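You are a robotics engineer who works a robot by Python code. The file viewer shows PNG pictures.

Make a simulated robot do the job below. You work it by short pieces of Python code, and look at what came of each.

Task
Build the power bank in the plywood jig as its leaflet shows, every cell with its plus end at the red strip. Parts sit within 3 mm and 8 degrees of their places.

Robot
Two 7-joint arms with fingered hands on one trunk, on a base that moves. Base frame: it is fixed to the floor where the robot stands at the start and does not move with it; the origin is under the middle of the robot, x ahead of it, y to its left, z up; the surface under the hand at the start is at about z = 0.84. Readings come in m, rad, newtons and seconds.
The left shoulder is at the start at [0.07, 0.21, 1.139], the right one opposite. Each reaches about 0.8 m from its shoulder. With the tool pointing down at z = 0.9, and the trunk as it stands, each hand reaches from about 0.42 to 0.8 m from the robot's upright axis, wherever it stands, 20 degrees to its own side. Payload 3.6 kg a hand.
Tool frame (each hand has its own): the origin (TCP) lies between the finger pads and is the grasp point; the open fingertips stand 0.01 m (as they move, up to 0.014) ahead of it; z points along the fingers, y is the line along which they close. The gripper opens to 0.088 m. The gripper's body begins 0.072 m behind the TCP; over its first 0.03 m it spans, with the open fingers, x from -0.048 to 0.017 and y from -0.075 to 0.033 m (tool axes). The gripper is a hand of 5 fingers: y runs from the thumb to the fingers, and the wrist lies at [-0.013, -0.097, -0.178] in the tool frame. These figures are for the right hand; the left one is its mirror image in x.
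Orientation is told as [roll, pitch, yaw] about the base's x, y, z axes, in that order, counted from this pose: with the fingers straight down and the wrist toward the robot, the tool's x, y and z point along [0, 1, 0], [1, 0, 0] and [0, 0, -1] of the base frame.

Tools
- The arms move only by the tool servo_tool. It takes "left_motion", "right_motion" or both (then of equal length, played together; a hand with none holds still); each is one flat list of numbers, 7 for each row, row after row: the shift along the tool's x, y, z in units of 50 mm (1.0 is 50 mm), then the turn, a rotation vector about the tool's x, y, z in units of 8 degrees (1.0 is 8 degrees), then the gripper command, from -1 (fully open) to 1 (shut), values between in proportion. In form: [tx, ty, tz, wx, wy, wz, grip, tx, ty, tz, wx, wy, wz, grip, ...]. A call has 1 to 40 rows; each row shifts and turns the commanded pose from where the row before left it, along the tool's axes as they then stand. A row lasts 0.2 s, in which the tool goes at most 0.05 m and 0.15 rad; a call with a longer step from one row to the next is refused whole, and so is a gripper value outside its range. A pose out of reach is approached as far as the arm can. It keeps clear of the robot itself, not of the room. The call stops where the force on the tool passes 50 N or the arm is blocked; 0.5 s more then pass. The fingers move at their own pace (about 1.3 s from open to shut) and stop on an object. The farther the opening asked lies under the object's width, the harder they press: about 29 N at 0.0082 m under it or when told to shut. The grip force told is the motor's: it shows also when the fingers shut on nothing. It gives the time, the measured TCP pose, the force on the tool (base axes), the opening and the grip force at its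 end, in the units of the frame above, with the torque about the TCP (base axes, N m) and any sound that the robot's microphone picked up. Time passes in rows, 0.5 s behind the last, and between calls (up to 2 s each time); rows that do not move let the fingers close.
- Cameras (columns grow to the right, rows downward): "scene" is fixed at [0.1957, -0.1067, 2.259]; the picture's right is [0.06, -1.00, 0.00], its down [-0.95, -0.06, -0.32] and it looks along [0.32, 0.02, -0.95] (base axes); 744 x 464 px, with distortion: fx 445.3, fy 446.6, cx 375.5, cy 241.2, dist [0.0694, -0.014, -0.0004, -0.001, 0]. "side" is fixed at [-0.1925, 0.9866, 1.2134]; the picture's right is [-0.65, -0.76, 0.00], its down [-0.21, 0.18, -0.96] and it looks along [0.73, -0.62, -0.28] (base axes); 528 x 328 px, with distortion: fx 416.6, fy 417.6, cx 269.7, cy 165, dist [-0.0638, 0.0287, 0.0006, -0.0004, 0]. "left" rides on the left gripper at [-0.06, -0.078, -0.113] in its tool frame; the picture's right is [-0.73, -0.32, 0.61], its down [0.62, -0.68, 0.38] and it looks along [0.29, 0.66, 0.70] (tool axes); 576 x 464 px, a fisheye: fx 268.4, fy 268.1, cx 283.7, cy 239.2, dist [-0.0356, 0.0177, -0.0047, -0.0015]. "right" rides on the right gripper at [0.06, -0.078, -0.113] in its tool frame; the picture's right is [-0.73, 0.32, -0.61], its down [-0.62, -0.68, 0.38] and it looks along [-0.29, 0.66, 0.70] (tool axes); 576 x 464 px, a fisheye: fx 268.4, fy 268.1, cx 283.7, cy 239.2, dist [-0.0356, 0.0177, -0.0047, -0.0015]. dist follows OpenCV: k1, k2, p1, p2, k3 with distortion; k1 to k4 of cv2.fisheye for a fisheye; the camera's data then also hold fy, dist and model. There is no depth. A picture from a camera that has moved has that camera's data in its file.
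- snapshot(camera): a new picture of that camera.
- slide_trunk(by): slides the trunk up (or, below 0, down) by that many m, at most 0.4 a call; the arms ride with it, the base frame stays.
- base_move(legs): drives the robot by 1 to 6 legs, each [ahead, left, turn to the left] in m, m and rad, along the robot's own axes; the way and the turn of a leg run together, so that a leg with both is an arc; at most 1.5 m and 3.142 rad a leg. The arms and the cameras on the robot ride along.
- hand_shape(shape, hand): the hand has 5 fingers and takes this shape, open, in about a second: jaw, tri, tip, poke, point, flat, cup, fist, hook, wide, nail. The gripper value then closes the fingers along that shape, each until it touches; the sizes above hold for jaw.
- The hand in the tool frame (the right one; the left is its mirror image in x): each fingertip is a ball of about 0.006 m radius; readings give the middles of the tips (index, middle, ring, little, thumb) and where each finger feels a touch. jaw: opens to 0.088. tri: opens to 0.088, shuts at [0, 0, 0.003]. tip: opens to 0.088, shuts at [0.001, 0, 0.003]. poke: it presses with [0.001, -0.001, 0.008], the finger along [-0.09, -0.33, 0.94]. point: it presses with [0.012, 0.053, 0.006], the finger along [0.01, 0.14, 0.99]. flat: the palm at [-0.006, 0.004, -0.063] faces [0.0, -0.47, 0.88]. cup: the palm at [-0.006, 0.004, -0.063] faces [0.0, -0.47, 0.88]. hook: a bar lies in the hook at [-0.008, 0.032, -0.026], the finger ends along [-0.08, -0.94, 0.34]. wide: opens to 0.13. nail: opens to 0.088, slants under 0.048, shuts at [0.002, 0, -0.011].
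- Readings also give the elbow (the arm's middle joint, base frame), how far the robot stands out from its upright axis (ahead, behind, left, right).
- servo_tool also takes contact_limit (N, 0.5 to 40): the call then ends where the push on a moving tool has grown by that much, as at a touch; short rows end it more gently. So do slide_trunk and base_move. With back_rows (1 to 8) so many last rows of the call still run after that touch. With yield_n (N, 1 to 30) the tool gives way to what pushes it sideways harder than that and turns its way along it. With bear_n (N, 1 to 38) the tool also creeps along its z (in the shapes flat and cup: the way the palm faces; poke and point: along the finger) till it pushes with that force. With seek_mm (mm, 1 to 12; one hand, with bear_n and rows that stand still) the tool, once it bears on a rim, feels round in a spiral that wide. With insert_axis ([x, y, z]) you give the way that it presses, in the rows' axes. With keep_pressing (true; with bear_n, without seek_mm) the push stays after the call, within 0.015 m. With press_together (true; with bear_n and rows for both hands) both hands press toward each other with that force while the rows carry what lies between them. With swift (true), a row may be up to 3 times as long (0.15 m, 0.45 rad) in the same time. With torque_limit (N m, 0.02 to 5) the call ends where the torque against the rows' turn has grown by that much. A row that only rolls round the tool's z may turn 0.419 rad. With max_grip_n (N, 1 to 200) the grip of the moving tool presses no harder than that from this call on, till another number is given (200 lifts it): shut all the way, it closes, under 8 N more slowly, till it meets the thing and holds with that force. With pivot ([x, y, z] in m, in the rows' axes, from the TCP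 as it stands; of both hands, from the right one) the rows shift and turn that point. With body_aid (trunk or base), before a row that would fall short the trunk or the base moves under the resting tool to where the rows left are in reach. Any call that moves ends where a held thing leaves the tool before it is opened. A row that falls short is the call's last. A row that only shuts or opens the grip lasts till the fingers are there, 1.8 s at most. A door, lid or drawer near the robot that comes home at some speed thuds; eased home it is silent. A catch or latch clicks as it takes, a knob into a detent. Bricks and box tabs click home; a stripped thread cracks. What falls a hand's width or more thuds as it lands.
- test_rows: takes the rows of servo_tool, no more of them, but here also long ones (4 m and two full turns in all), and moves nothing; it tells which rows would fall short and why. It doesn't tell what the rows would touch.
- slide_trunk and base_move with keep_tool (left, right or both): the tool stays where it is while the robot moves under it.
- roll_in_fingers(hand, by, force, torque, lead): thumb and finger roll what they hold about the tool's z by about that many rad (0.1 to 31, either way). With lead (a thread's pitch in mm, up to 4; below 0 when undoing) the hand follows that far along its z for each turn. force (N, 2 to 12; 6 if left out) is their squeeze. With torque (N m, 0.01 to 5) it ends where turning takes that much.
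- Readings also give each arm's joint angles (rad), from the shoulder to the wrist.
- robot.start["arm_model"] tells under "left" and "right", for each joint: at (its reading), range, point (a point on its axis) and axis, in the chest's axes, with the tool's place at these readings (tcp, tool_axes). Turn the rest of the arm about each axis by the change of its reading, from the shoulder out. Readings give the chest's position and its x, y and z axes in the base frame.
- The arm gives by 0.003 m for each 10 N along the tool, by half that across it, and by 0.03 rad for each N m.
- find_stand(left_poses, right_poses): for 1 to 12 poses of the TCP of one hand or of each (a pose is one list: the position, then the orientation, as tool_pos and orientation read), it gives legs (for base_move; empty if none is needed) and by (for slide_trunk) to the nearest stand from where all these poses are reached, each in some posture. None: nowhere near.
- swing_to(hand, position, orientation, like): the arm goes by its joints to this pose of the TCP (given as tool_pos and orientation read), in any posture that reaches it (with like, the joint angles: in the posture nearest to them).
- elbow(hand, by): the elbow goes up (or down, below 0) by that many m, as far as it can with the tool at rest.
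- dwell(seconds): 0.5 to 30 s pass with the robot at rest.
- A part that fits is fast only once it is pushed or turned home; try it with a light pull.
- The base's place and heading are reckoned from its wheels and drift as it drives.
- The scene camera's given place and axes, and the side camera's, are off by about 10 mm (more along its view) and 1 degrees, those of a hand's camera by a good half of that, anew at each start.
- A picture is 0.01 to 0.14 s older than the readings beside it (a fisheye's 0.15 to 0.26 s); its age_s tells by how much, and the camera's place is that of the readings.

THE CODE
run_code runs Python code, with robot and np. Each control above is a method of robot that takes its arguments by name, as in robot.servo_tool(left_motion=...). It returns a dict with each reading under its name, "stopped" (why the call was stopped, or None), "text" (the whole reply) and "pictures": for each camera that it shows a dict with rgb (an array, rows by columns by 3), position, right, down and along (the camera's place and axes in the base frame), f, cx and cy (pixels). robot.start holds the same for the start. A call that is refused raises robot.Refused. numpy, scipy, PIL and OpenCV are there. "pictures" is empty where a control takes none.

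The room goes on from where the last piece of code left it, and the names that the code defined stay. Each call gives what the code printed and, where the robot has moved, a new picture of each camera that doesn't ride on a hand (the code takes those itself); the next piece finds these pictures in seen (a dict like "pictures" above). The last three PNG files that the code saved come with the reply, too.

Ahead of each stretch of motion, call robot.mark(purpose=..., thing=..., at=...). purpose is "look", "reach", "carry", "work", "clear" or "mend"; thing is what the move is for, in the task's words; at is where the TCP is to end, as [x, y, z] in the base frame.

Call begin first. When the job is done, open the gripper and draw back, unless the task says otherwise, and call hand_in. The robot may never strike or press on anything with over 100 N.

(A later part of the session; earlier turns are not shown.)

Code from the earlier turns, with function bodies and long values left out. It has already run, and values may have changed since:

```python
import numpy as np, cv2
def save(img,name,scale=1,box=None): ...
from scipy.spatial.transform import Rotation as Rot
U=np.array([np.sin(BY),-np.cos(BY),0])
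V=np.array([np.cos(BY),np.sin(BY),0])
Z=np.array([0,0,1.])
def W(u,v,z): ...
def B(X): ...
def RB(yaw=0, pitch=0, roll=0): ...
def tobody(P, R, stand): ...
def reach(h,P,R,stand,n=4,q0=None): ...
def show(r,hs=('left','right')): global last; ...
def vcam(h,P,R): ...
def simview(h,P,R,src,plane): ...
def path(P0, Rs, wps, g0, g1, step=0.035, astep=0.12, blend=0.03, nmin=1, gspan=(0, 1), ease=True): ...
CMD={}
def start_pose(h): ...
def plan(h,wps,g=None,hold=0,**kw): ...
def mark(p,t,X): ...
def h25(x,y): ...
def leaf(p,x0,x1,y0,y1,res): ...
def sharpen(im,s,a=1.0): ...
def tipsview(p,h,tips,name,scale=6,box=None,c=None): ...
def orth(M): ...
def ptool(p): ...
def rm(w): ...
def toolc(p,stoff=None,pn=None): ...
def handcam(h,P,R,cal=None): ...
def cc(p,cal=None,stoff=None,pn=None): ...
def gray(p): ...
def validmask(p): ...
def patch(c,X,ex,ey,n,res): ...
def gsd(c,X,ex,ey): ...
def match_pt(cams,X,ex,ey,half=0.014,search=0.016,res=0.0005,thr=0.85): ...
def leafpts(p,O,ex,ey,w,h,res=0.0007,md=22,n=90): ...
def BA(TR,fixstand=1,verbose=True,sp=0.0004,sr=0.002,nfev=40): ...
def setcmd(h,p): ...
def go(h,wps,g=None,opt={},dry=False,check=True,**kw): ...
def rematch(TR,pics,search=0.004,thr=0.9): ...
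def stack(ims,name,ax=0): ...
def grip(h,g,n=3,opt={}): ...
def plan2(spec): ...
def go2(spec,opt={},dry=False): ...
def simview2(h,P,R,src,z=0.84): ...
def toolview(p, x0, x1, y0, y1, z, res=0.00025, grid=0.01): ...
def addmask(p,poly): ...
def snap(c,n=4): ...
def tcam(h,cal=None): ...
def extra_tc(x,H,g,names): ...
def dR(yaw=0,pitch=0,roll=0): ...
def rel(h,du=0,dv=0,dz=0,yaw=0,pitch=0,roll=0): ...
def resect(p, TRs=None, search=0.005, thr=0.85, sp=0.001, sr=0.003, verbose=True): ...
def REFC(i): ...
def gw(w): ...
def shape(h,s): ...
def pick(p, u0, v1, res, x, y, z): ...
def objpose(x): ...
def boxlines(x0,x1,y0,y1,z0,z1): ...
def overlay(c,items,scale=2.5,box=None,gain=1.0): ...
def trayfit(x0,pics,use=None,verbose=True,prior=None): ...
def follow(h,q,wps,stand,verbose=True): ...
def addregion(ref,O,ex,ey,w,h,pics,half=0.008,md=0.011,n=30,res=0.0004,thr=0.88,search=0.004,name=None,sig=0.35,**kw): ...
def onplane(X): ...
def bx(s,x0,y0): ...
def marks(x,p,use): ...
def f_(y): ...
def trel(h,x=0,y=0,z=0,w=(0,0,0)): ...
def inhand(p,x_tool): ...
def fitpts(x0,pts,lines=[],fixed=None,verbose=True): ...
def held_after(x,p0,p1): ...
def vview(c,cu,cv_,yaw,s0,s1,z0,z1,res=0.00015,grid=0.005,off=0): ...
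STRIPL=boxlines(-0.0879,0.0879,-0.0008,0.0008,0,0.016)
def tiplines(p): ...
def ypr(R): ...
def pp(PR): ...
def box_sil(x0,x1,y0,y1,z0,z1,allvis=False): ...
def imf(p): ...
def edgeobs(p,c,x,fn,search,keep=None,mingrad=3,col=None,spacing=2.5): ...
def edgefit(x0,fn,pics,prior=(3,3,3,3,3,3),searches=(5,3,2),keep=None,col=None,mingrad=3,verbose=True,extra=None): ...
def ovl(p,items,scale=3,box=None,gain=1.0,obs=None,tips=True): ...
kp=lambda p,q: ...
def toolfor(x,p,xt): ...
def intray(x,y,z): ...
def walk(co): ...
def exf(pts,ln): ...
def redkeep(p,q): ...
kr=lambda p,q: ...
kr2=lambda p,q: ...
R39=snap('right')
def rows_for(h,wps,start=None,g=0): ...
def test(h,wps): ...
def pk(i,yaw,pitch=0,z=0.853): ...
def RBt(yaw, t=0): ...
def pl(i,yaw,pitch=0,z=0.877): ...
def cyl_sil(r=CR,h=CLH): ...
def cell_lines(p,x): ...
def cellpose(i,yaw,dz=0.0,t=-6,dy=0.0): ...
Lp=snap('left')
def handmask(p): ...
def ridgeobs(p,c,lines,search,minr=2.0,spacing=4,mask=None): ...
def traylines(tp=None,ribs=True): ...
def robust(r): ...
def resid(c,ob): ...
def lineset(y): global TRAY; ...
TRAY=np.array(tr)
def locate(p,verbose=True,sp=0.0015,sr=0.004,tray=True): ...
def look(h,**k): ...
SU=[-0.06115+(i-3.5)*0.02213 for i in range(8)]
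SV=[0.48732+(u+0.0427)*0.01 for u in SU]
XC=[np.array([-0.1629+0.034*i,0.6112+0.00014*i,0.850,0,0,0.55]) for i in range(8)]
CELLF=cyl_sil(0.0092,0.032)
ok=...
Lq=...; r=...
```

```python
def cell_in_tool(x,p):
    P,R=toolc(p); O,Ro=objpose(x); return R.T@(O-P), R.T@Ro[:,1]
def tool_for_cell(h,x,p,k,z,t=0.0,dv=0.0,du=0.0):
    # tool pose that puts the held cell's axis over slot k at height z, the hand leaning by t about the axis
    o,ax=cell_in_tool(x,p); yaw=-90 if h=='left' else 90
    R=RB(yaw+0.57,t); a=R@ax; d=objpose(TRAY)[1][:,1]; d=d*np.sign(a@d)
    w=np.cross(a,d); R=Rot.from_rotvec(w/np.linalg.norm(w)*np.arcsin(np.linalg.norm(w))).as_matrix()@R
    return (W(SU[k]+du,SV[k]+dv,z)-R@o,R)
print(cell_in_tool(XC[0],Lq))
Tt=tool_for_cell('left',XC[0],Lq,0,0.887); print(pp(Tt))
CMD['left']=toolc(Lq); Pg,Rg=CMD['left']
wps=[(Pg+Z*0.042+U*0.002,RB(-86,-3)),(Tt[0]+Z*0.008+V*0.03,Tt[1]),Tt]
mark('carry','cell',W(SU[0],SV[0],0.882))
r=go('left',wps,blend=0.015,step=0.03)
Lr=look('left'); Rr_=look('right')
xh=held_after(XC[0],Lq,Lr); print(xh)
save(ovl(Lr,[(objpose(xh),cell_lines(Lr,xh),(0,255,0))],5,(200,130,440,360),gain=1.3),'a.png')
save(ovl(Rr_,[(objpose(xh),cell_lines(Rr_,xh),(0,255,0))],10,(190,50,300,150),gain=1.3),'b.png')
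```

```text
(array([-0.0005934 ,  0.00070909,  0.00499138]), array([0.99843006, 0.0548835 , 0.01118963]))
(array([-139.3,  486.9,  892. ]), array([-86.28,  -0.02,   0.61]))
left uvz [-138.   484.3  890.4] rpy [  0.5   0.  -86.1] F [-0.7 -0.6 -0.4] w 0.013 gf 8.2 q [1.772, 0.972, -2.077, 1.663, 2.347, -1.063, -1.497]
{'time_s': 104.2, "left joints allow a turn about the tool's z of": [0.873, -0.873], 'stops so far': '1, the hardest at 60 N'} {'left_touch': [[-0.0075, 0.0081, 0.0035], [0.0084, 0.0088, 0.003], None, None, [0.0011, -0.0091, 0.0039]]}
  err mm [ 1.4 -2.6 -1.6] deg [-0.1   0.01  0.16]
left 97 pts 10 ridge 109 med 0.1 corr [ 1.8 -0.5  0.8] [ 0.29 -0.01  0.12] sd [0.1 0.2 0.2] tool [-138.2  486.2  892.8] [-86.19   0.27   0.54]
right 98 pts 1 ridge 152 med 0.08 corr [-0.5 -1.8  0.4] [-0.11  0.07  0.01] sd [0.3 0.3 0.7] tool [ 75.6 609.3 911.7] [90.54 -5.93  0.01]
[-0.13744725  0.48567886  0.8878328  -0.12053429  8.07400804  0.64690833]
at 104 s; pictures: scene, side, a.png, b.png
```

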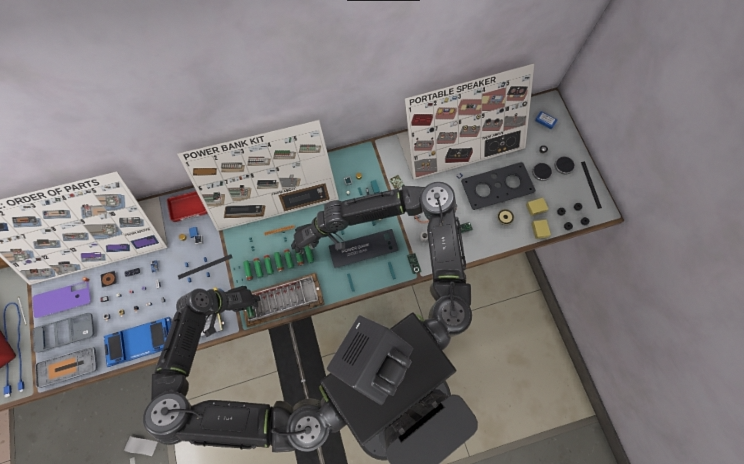

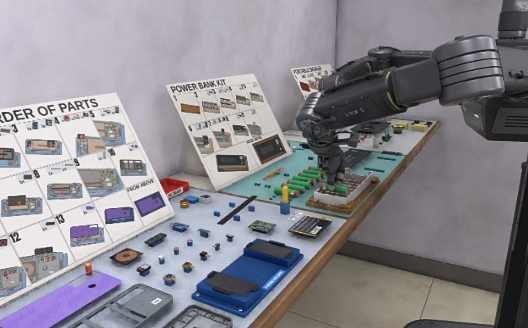

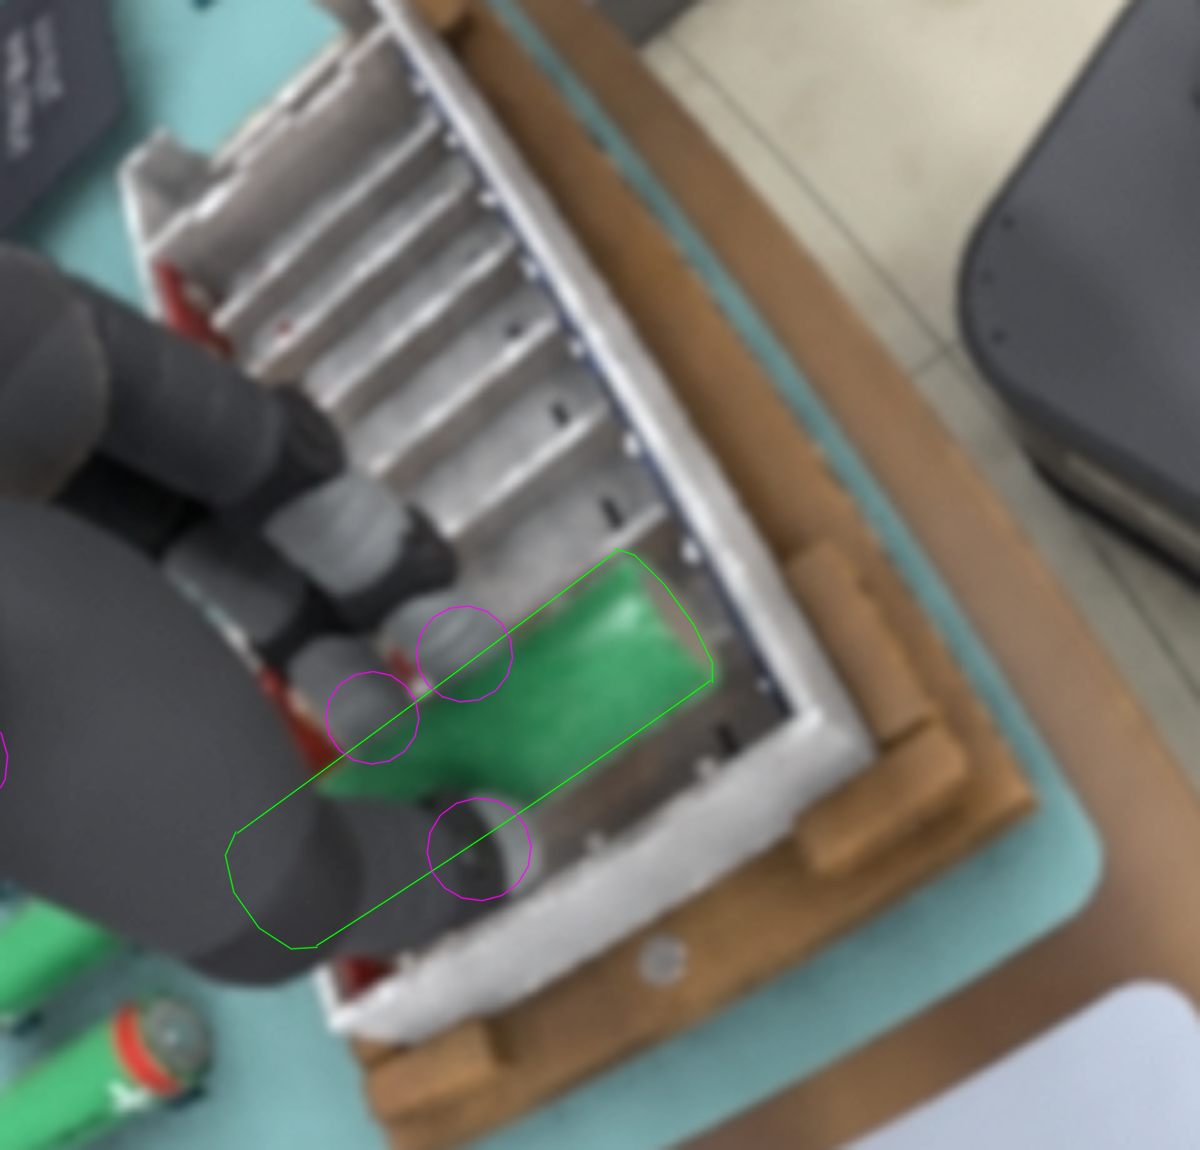

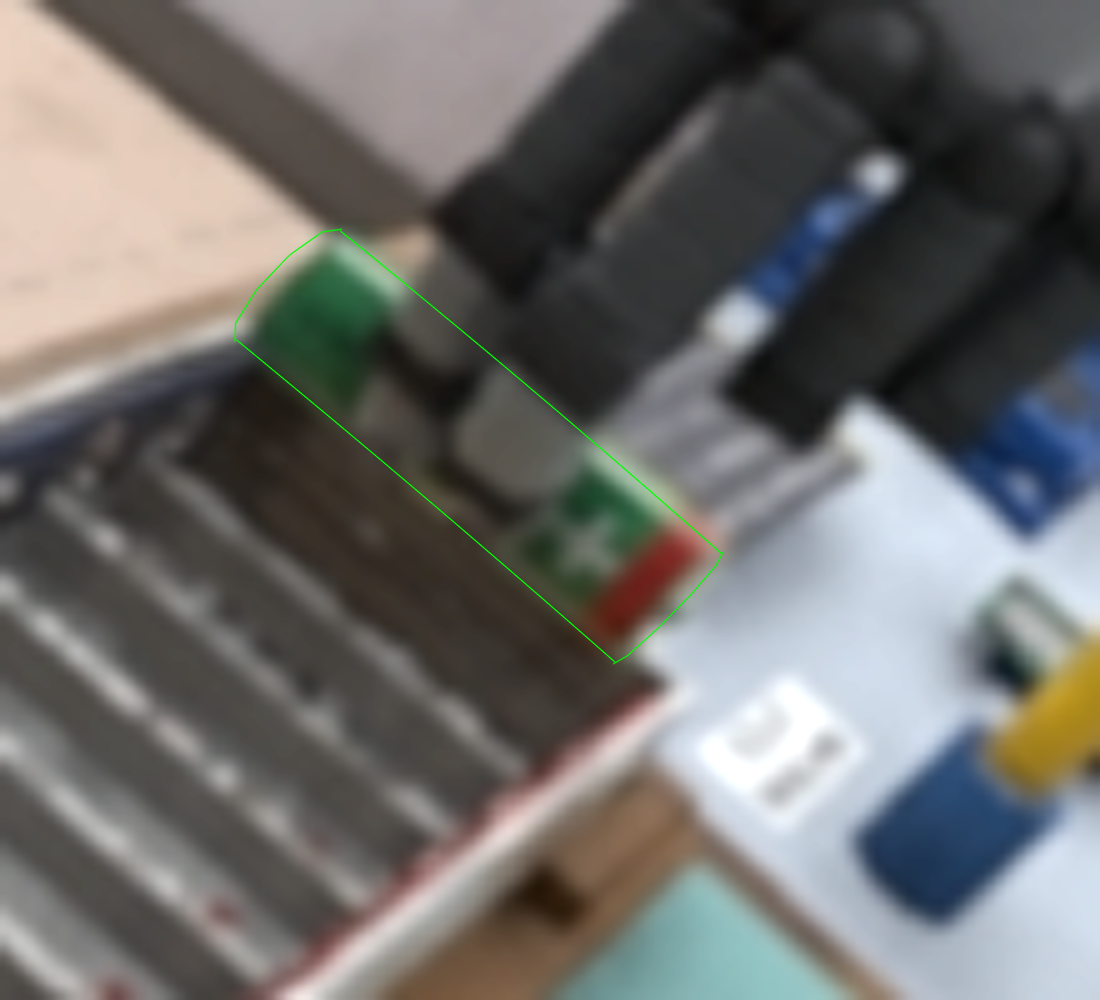

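```python
Tt=tool_for_cell('left',xh,Lr,0,0.8775); print(pp(Tt))
CMD['left']=toolc(Lr)
r=go('left',[Tt],opt=dict(contact_limit=2.5),step=0.004)
Ls_=look('left'); xh2=held_after(xh,Lr,Ls_); print(np.round(xh2[:3]*1000,1),np.round(xh2[3:],1),'slot',round(SU[0]*1000,1),round(SV[0]*1000,1))
if abs(xh2[0]-SU[0])<0.0025 and abs(xh2[1]-SV[0])<0.0016:
    r=grip('left',gw(0.021),1)
    Lt=look('left'); Rt=look('right')
    xs=np.array([SU[0],SV[0],0.8625,0,0,0.57])
    save(ovl(Lt,[(objpose(xs),cell_lines(Lt,xs),(0,255,0))],5,(200,130,440,360),gain=1.3),'a.png')
    save(ovl(Rt,[(objpose(xs),cell_lines(Rt,xs),(0,255,0))],10,(190,50,300,150),gain=1.3),'b.png')
```

```text
(array([-139.3,  486.9,  882.5]), array([-86.28,  -0.02,   0.61]))
left uvz [-139.6  486.4  881.9] rpy [  0.7  -0.3 -86.2] F [-0.7  1.   2.1] w 0.013 gf 7.5 q [1.744, 0.972, -2.072, 1.653, 2.344, -1.049, -1.518]
{'time_s': 105.5, "left joints allow a turn about the tool's z of": [0.873, -0.873], 'stops so far': '1, the hardest at 60 N'} {'left_touch': [[-0.0066, 0.0093, 0.0037], [0.0086, 0.009, 0.0041], None, None, [-0.0005, -0.0103, 0.0042]]}
  err mm [-0.2 -0.5 -0.6] deg [ 0.15 -0.32  0.1 ]
left 99 pts 9 ridge 104 med 0.12 corr [ 1.3 -0.5  0.9] [0.15 0.06 0.11] sd [0.1 0.1 0.2] tool [-139.1  485.3  883.1] [-86.23  -0.05   0.68]
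[-138.3  484.8  878.1] [0.  7.8 0.6] slot -138.6 486.4
left uvz [-140.2  483.7  881.4] rpy [  0.7  -0.3 -86.2] F [0.4 0.1 1.3] w 0.019 gf 0.1 q [1.742, 0.972, -2.072, 1.653, 2.344, -1.047, -1.52]
{'time_s': 107.0, "left joints allow a turn about the tool's z of": [0.873, -0.873], 'stops so far': '1, the hardest at 60 N'} {'left_mean force': [0.3, -0.2, 1.04], 'right_mean force': [0.1, 0.18, -0.01]}
  tips [[-0.008, 0.0162, 0.0035], [0.0064, 0.0159, 0.0037], [0.021, -0.005, -0.0514], [0.03, -0.0066, -0.0572], [0.0006, -0.0177, 0.0024]]
left 100 pts 8 ridge 102 med 0.12 corr [ 1.2 -1.7  1.2] [ 0.18 -0.12  0.08] sd [0.1 0.1 0.2] tool [-139.4  485.   881.7] [-86.25  -0.15   0.86]
right 101 pts 1 ridge 156 med 0.09 corr [-0.1 -1.7  0.2] [-0.15  0.09  0.  ] sd [0.3 0.3 0.7] tool [ 75.6 609.6 911.7] [90.53 -5.91  0.02]
at 107 s; pictures: scene, side, a.png, b.png
```

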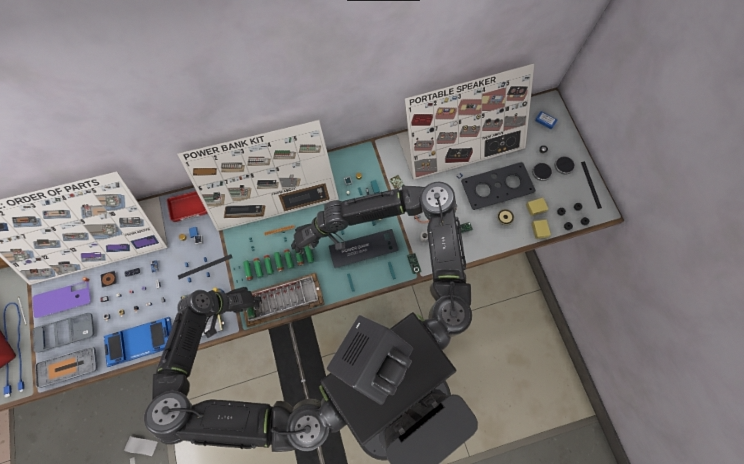

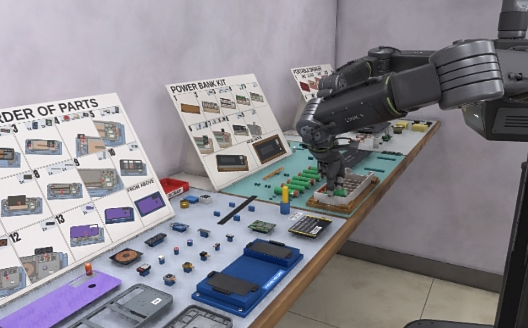

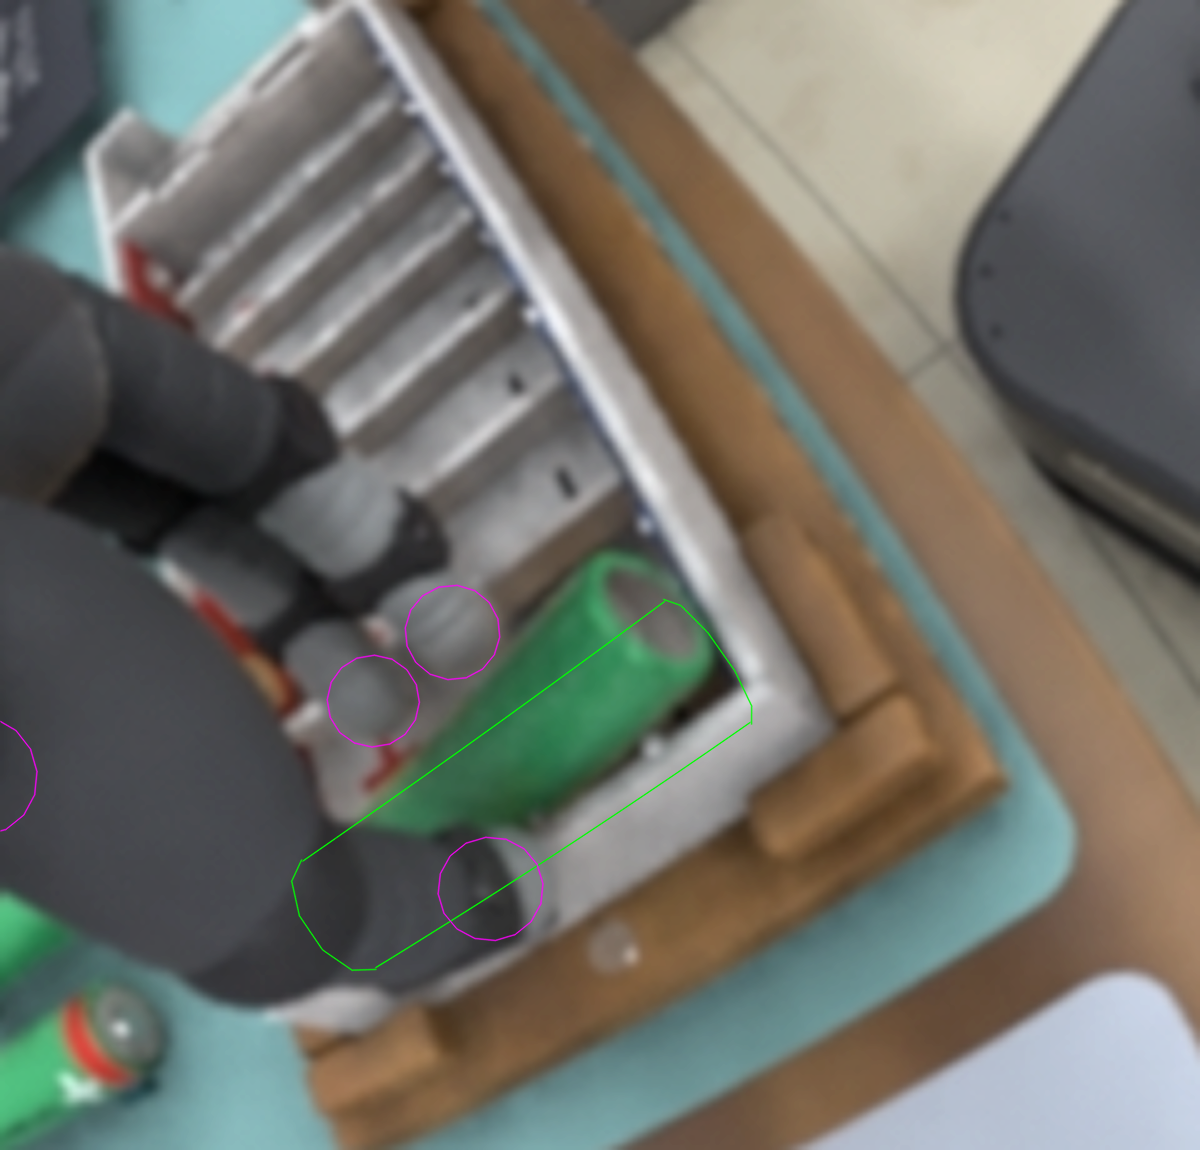

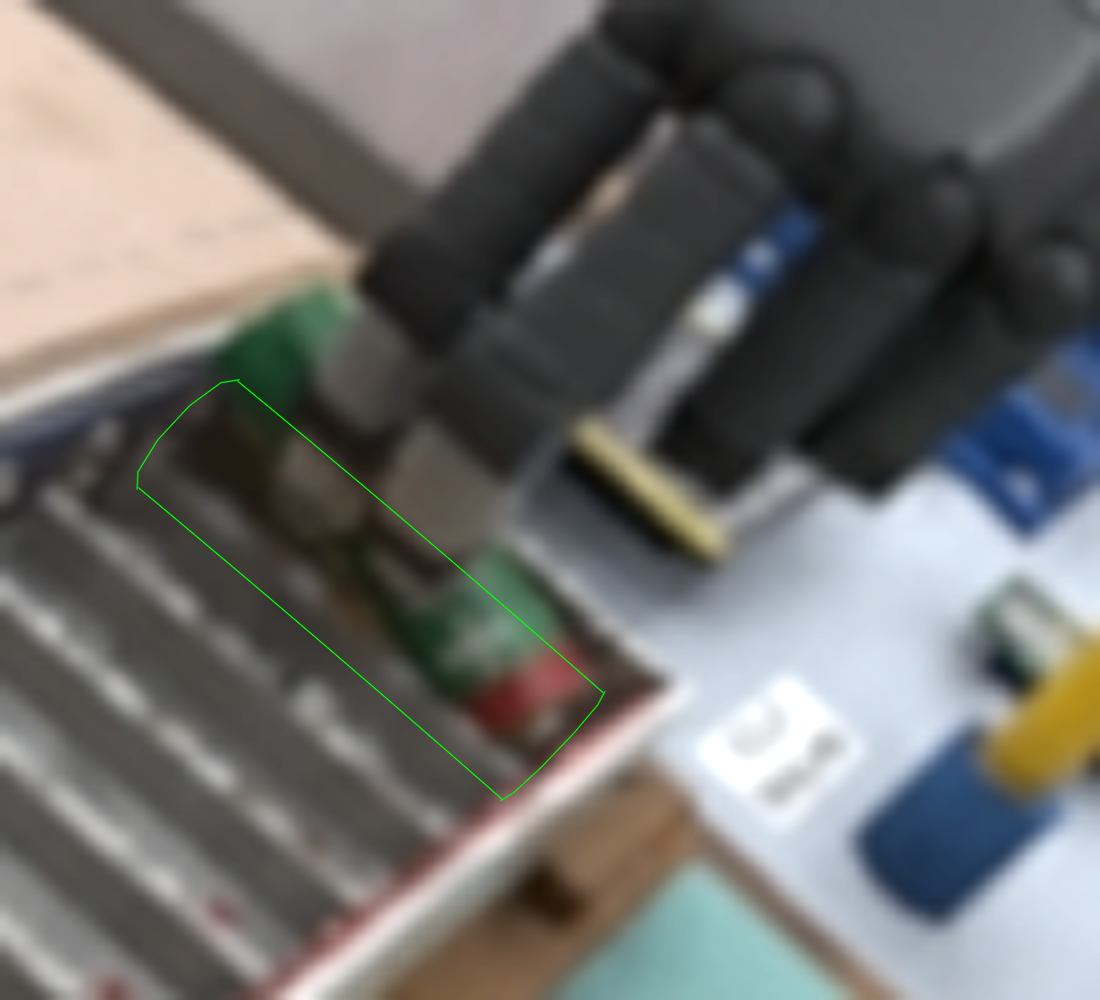

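```python
x0=np.array([SU[0],0.483,0.870,-14,0,0.57])
kc=lambda p,q: q[1]<-0.012 if p['cam']=='left' else (q[1]<-0.02 or q[1]>0.016)
xt=edgefit(x0,CELLF,[Lt,Rt],prior=(1,2,2,3,0.01,2),searches=(4,3,2),mingrad=4,keep=kc)
O,R_=objpose(xt); print([np.round(B(O+R_@np.array(q))*1000,1) for q in [(0,-0.032,-0.0092),(0,-0.032,0.0092),(0,0.032,-0.0092),(0,0.032,0.0092)]])
sb=np.array([-0.0619,0.4503,0.8545,0,0,0.57]); sr_=np.array([-0.0626,0.5238,0.8545,0,0,0.57])
save(ovl(Lt,[(objpose(xt),cell_lines(Lt,xt),(0,255,0)),(objpose(sb),STRIPL,(255,255,0))],9,(260,210,370,320),gain=1.3,obs=edgefit.OB[0]),'a.png')
save(ovl(Rt,[(objpose(xt),cell_lines(Rt,xt),(0,255,0)),(objpose(sb),STRIPL,(255,255,0)),(objpose(sr_),STRIPL,(255,255,0))],14,(195,70,265,140),gain=1.5,obs=edgefit.OB[1]),'b.png')
vview_=vview(cc(R39),-0.0626,0.5229,0.57,-0.095,0.0,0.85,0.88,res=0.0001)
print(type(vview_))
if vview_ is not None: save(vview_,'c.png')
```

```text
fit [-139.59  483.67  872.8   -12.45   -0.      0.79] sd [0.44 0.3  0.39 0.89 0.01 1.06] n [29, 19] med 0.48
[array([-139.1,  450.4,  870.7]), array([-139.2,  454.4,  888.7]), array([-140. ,  512.9,  856.9]), array([-140.1,  516.9,  874.9])]
<class 'numpy.ndarray'>
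at 107 s; pictures: a.png, b.png, c.png
```

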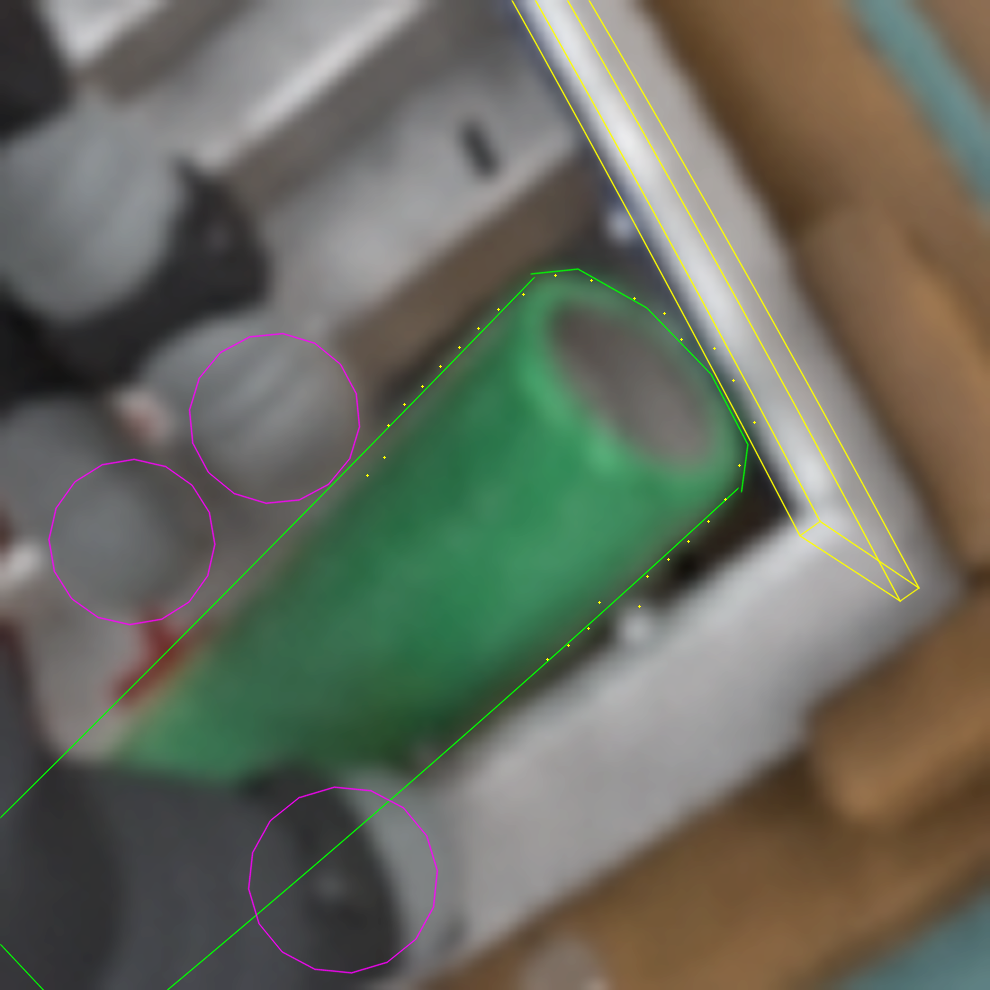

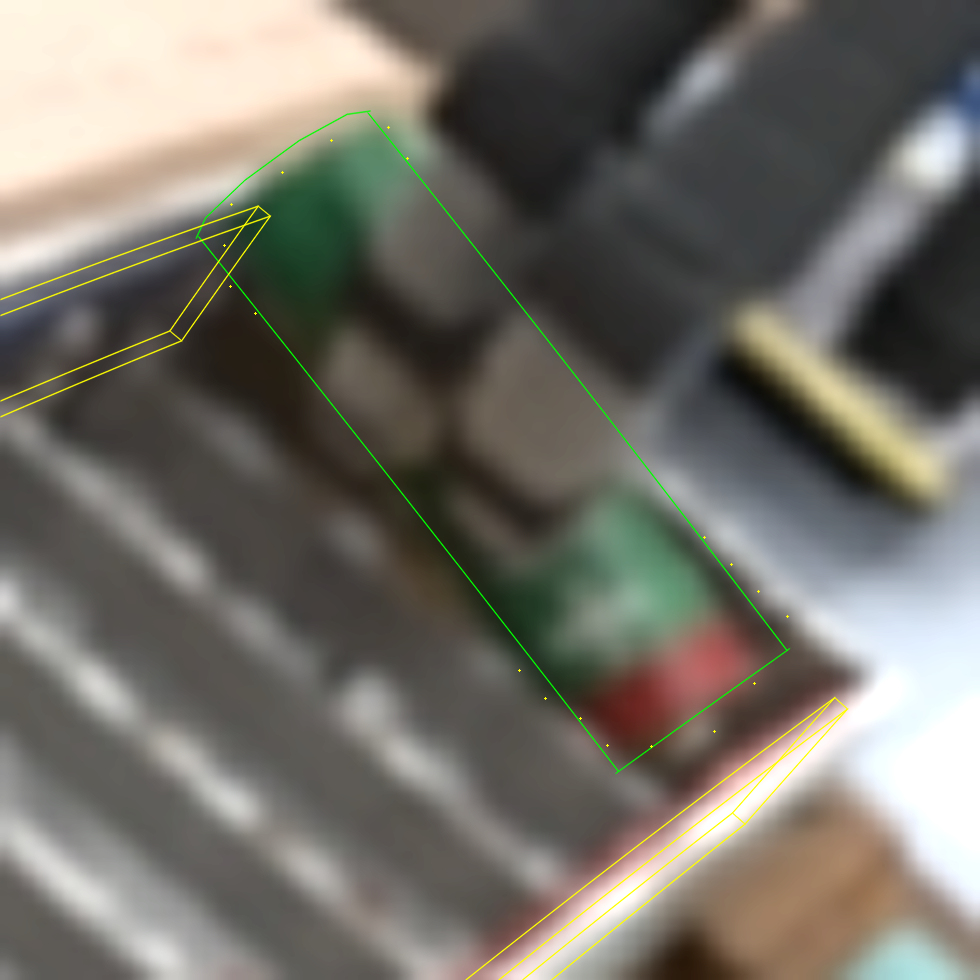

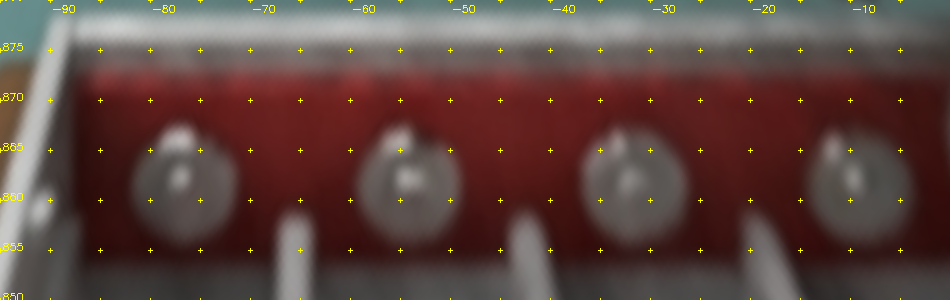

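```python
CMD['left']=toolc(Lt)
mark('mend','cell',W(SU[0],0.488,0.880))
r=go('left',[(W(SU[0]-0.0005,0.483,0.8915),RB(-88))],nmin=2)
r=grip('left',gw(0.004),1)
r=go('left',[(W(SU[0]-0.0005,0.483,0.884),RB(-88))],opt=dict(contact_limit=2),step=0.003)
Lu=look('left'); Ru=look('right')
save(ovl(Lu,[(objpose(xt),cell_lines(Lu,xt),(0,255,0))],9,(260,210,370,320),gain=1.3),'a.png')
save(ovl(Ru,[(objpose(xt),cell_lines(Ru,xt),(0,255,0))],14,(195,70,265,140),gain=1.5),'b.png')
```

```text
left uvz [-138.9  483.3  890.7] rpy [ -0.2  -0.1 -87.7] F [-1.   0.2  0.8] w 0.0191 gf 0.0 q [1.758, 0.963, -2.063, 1.646, 2.349, -1.096, -1.517]
{'time_s': 108.0, "left joints allow a turn about the tool's z of": [0.873, -0.873], 'stops so far': '1, the hardest at 60 N'} {}
  err mm [ 0.2  0.3 -0.8] deg [-0.22 -0.12  0.28]
left uvz [-139.1  483.3  890.7] rpy [ -0.2  -0.1 -87.7] F [-0.3  0.2  0.1] w 0.0047 gf 0.1 q [1.758, 0.965, -2.063, 1.646, 2.349, -1.096, -1.518]
{'time_s': 109.3, "left joints allow a turn about the tool's z of": [0.873, -0.873], 'stops so far': '1, the hardest at 60 N'} {'left_mean force': [0.02, -0.18, 0.03], 'right_mean force': [0.07, -0.15, 0.17]}
  tips [[-0.0063, 0.0078, 0.0026], [0.0075, 0.0082, 0.0026], [0.0218, -0.0056, -0.0456], [0.0312, -0.006, -0.0509], [-0.0005, -0.0088, 0.0018]]
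STOPPED stopped in row 4 (left hand): the force on the tool changed by as much as was asked; the commanded pose now lies on the row's line, as far along as the tool got
left uvz [-138.6  483.7  886.1] rpy [ -0.2  -0.1 -87.7] F [-1.   0.1  0.8] w 0.0045 gf 0.1 q [1.745, 0.965, -2.059, 1.648, 2.342, -1.091, -1.518]
{'time_s': 110.8, "left joints allow a turn about the tool's z of": [0.873, -0.873], 'stops so far': '1, the hardest at 60 N', 'stopped in row 4 (left hand)': "the force on the tool changed by as much as was asked; the commanded pose now lies on the row's line, as far along as the tool got"} {'left_touch': [[-0.0092, 0.0047, 0.0066], None, None, None, [-0.0009, -0.0052, 0.0079]]}
  err mm [0.5 0.7 2.1] deg [-0.22 -0.12  0.28]
left 102 pts 9 ridge 90 med 0.1 corr [ 1.2 -0.6 -0.1] [0.12 0.09 0.17] sd [0.1 0.2 0.2] tool [-138.7  482.7  887.3] [-87.8    0.17  -0.21]
right 103 pts 1 ridge 156 med 0.09 corr [-0.1 -1.9  0.2] [-0.12  0.09  0.  ] sd [0.3 0.3 0.7] tool [ 75.7 609.7 911.5] [90.53 -5.93  0.04]
at 111 s; pictures: scene, side, a.png, b.png
```

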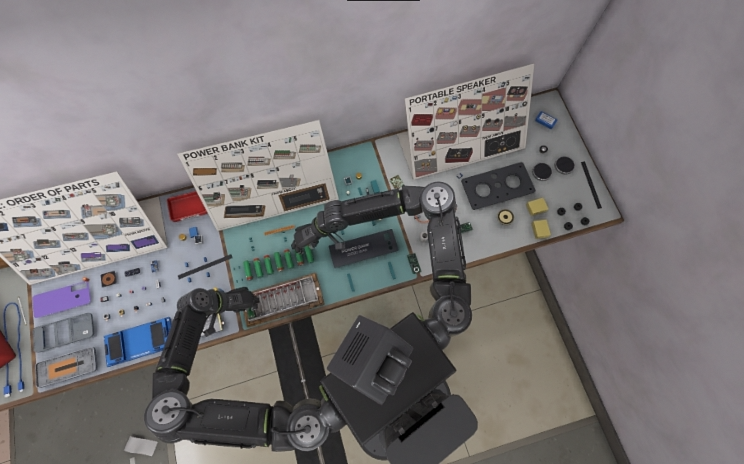

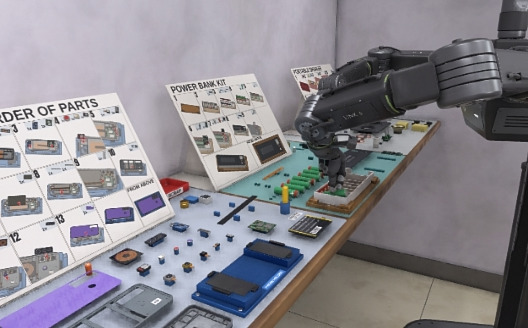

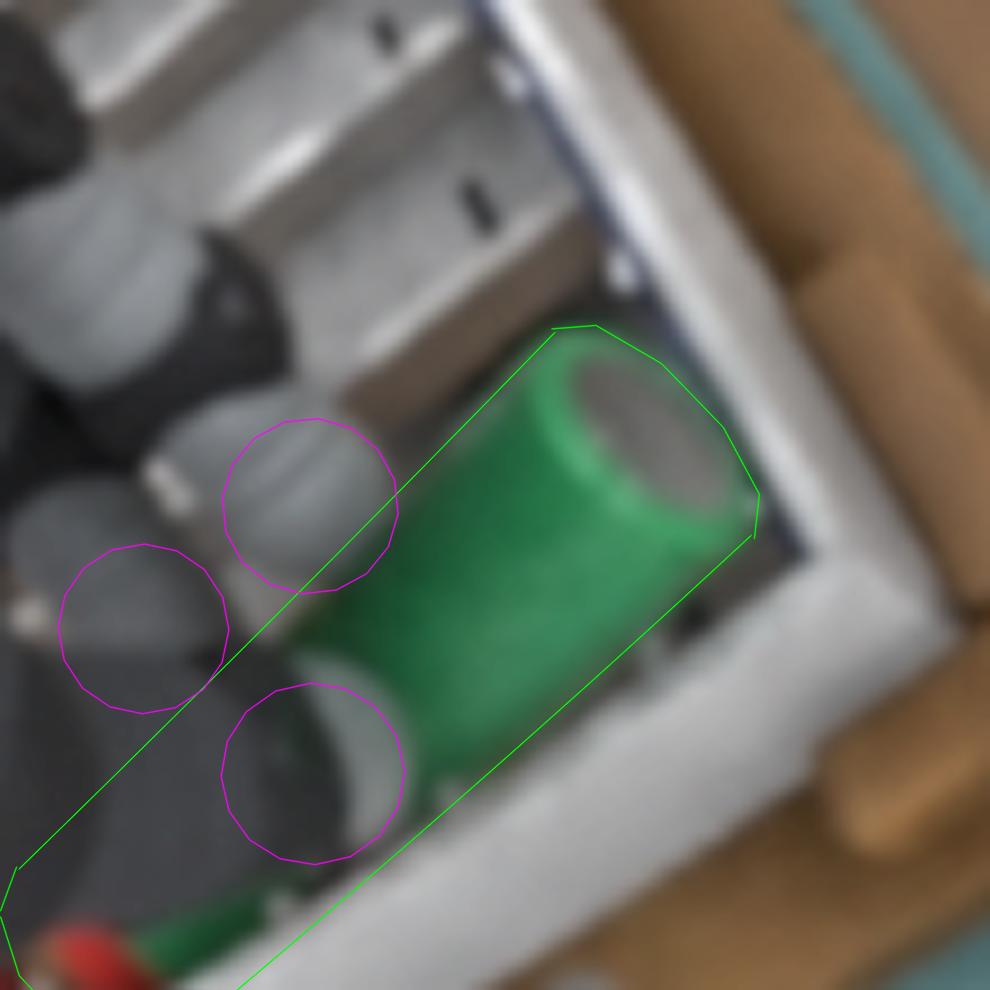

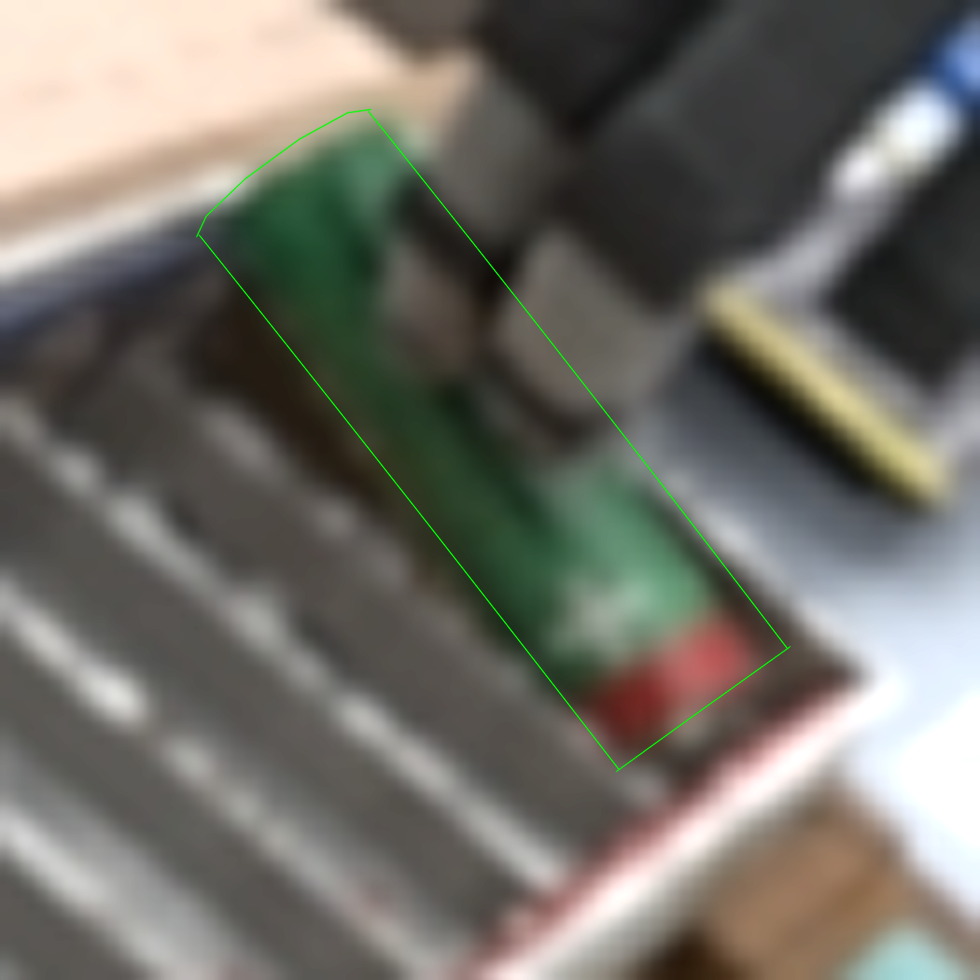

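```python
CMD['left']=toolc(Lu)
r=go('left',[rel('left',du=0.001,dv=0.005)],opt=dict(bear_n=3),nmin=4,hold=2)
Lv=look('left'); Rv=look('right')
save(ovl(Lv,[(objpose(xs),cell_lines(Lv,xs),(0,255,0))],7,(240,200,380,340),gain=1.3),'a.png')
save(ovl(Rv,[(objpose(xs),cell_lines(Rv,xs),(0,255,0))],14,(195,70,265,140),gain=1.5),'b.png')
```

```text
left uvz [-137.8  487.6  885.8] rpy [ -0.2  -0.1 -87.7] F [ 0.4 -0.3  1.8] w 0.0043 gf 0.1 q [1.737, 0.949, -2.053, 1.628, 2.346, -1.093, -1.522]
{'time_s': 112.4, "left joints allow a turn about the tool's z of": [0.873, -0.873], 'stops so far': '1, the hardest at 60 N'} {'left_mean force': [-0.26, -0.23, 1.66], 'left_touch': [[-0.0078, 0.0044, 0.0075], None, None, None, [-0.0025, -0.0067, 0.0073]], 'right_mean force': [0.45, 0.03, -0.14]}
  err mm [-0.1 -0.  -1.5] deg [-0.01 -0.28  0.08]
left 104 pts 8 ridge 102 med 0.1 corr [ 0.9 -0.4 -0.3] [0.22 0.13 0.09] sd [0.1 0.2 0.2] tool [-137.6  487.   886.5] [-87.79   0.18  -0.2 ]
right 105 pts 1 ridge 155 med 0.09 corr [-0.1 -1.7  0.3] [-0.14  0.08  0.01] sd [0.3 0.3 0.7] tool [ 75.7 609.5 911.7] [90.54 -5.92  0.02]
at 112 s; pictures: scene, side, a.png, b.png
```

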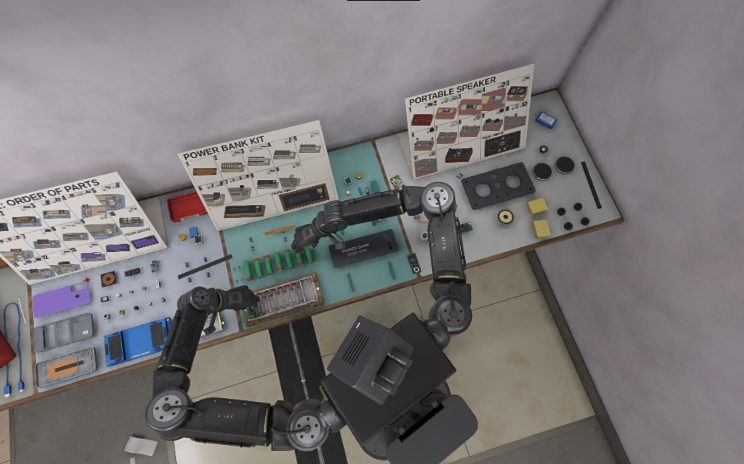

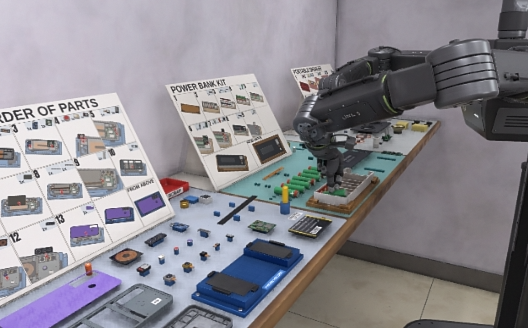

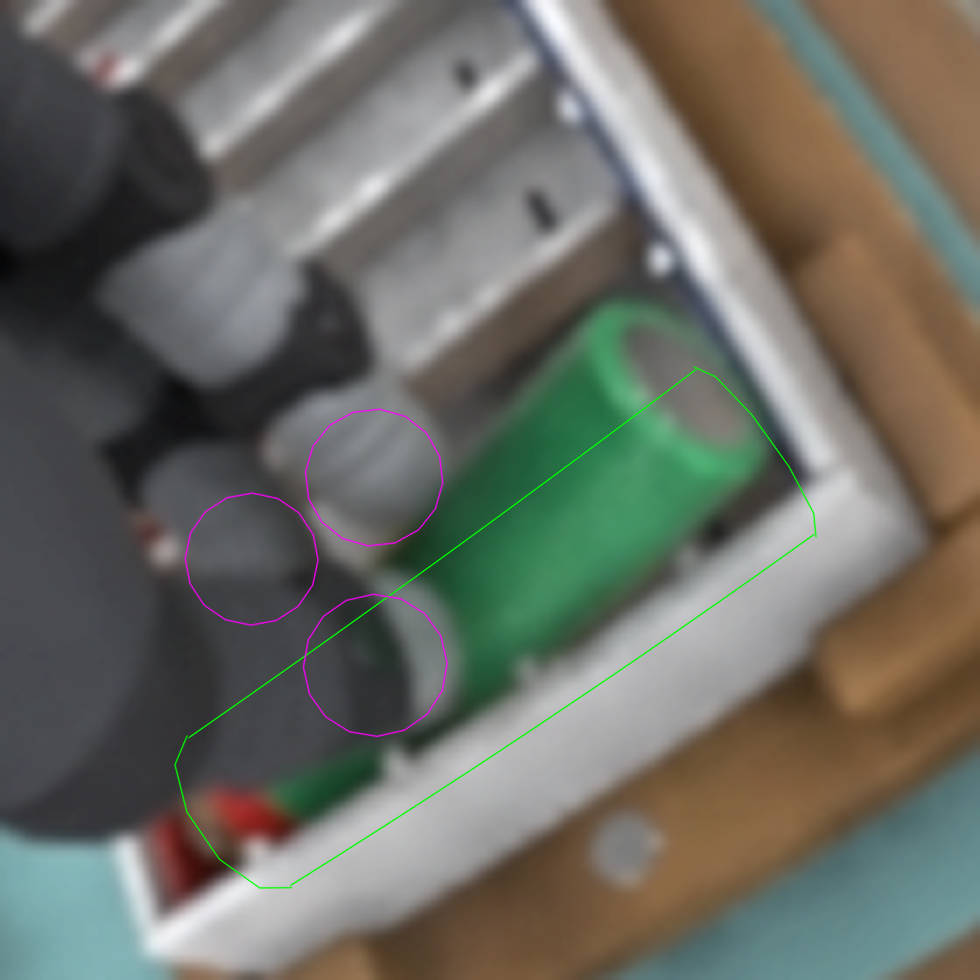

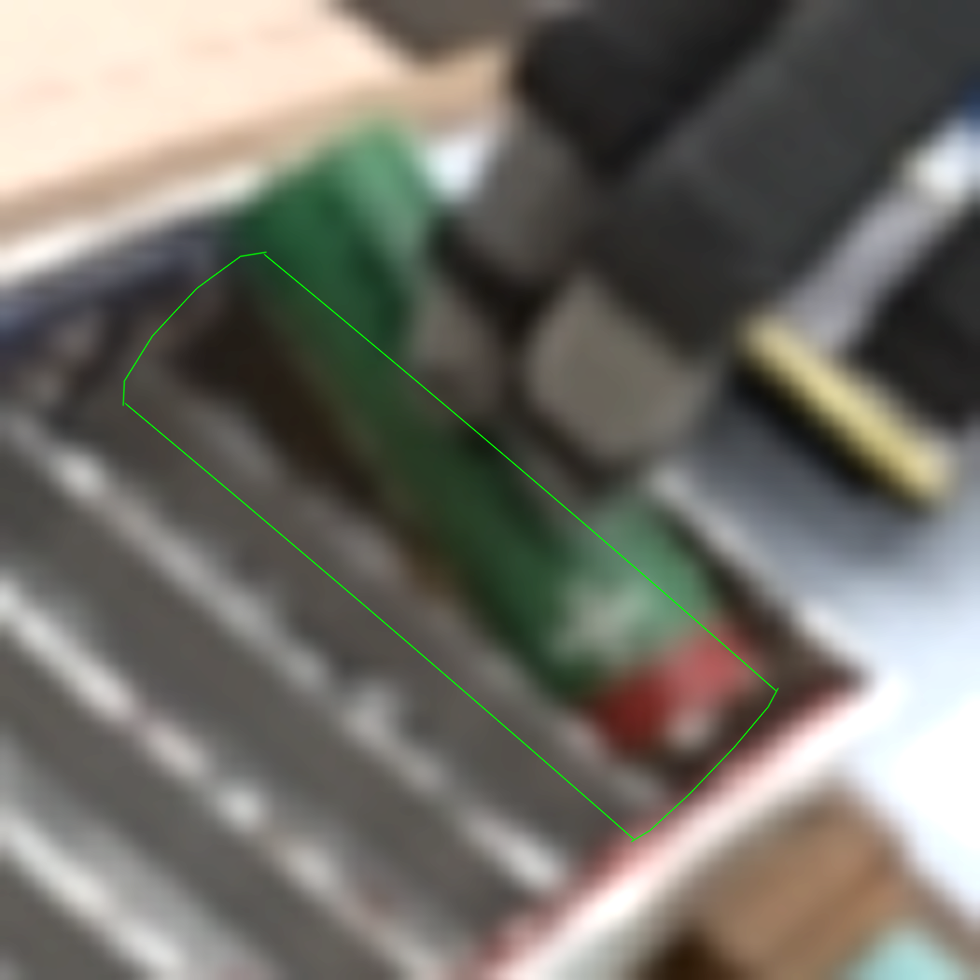

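```python
CMD['left']=toolc(Lv)
Rl=RB(-89.4)
wps=[(W(-0.141,0.480,0.900),Rl),(W(-0.1465,0.440,0.901),Rl),(W(-0.1465,0.4345,0.8865),Rl)]
r=go('left',wps,step=0.015,blend=0.008)
Lw=look('left'); Rw=look('right')
save(ovl(Lw,[(objpose(xt),cell_lines(Lw,xt),(0,255,0))],7,(220,200,380,340),gain=1.3),'a.png')
save(ovl(Rw,[(objpose(xt),cell_lines(Rw,xt),(0,255,0))],12,(175,50,265,140),gain=1.5),'b.png')
```

```text
left uvz [-146.3  434.3  884.6] rpy [  0.1  -0.7 -89.6] F [-0.6  0.1 -0.5] w 0.0049 gf 0.0 q [1.749, 1.121, -2.054, 1.798, 2.274, -1.112, -1.527]
{'time_s': 114.6, "left joints allow a turn about the tool's z of": [1.222, -3.665], 'stops so far': '1, the hardest at 60 N'} {}
  err mm [ 0.2 -0.2 -1.9] deg [ 0.06 -0.69 -0.16]
left 106 pts 9 ridge 28 med 0.07 corr [-0.4 -1.  -0.2] [ 0.14 -0.08  0.09] sd [0.4 0.3 0.5] tool [-146.4  434.6  884.5] [-89.56  -0.46   0.1 ]
right 107 pts 2 ridge 163 med 0.11 corr [-0.1 -1.7  0.4] [-0.19  0.09  0.02] sd [0.3 0.3 0.7] tool [ 75.5 609.5 911.8] [90.55 -5.87  0.04]
at 115 s; pictures: scene, side, a.png, b.png
```

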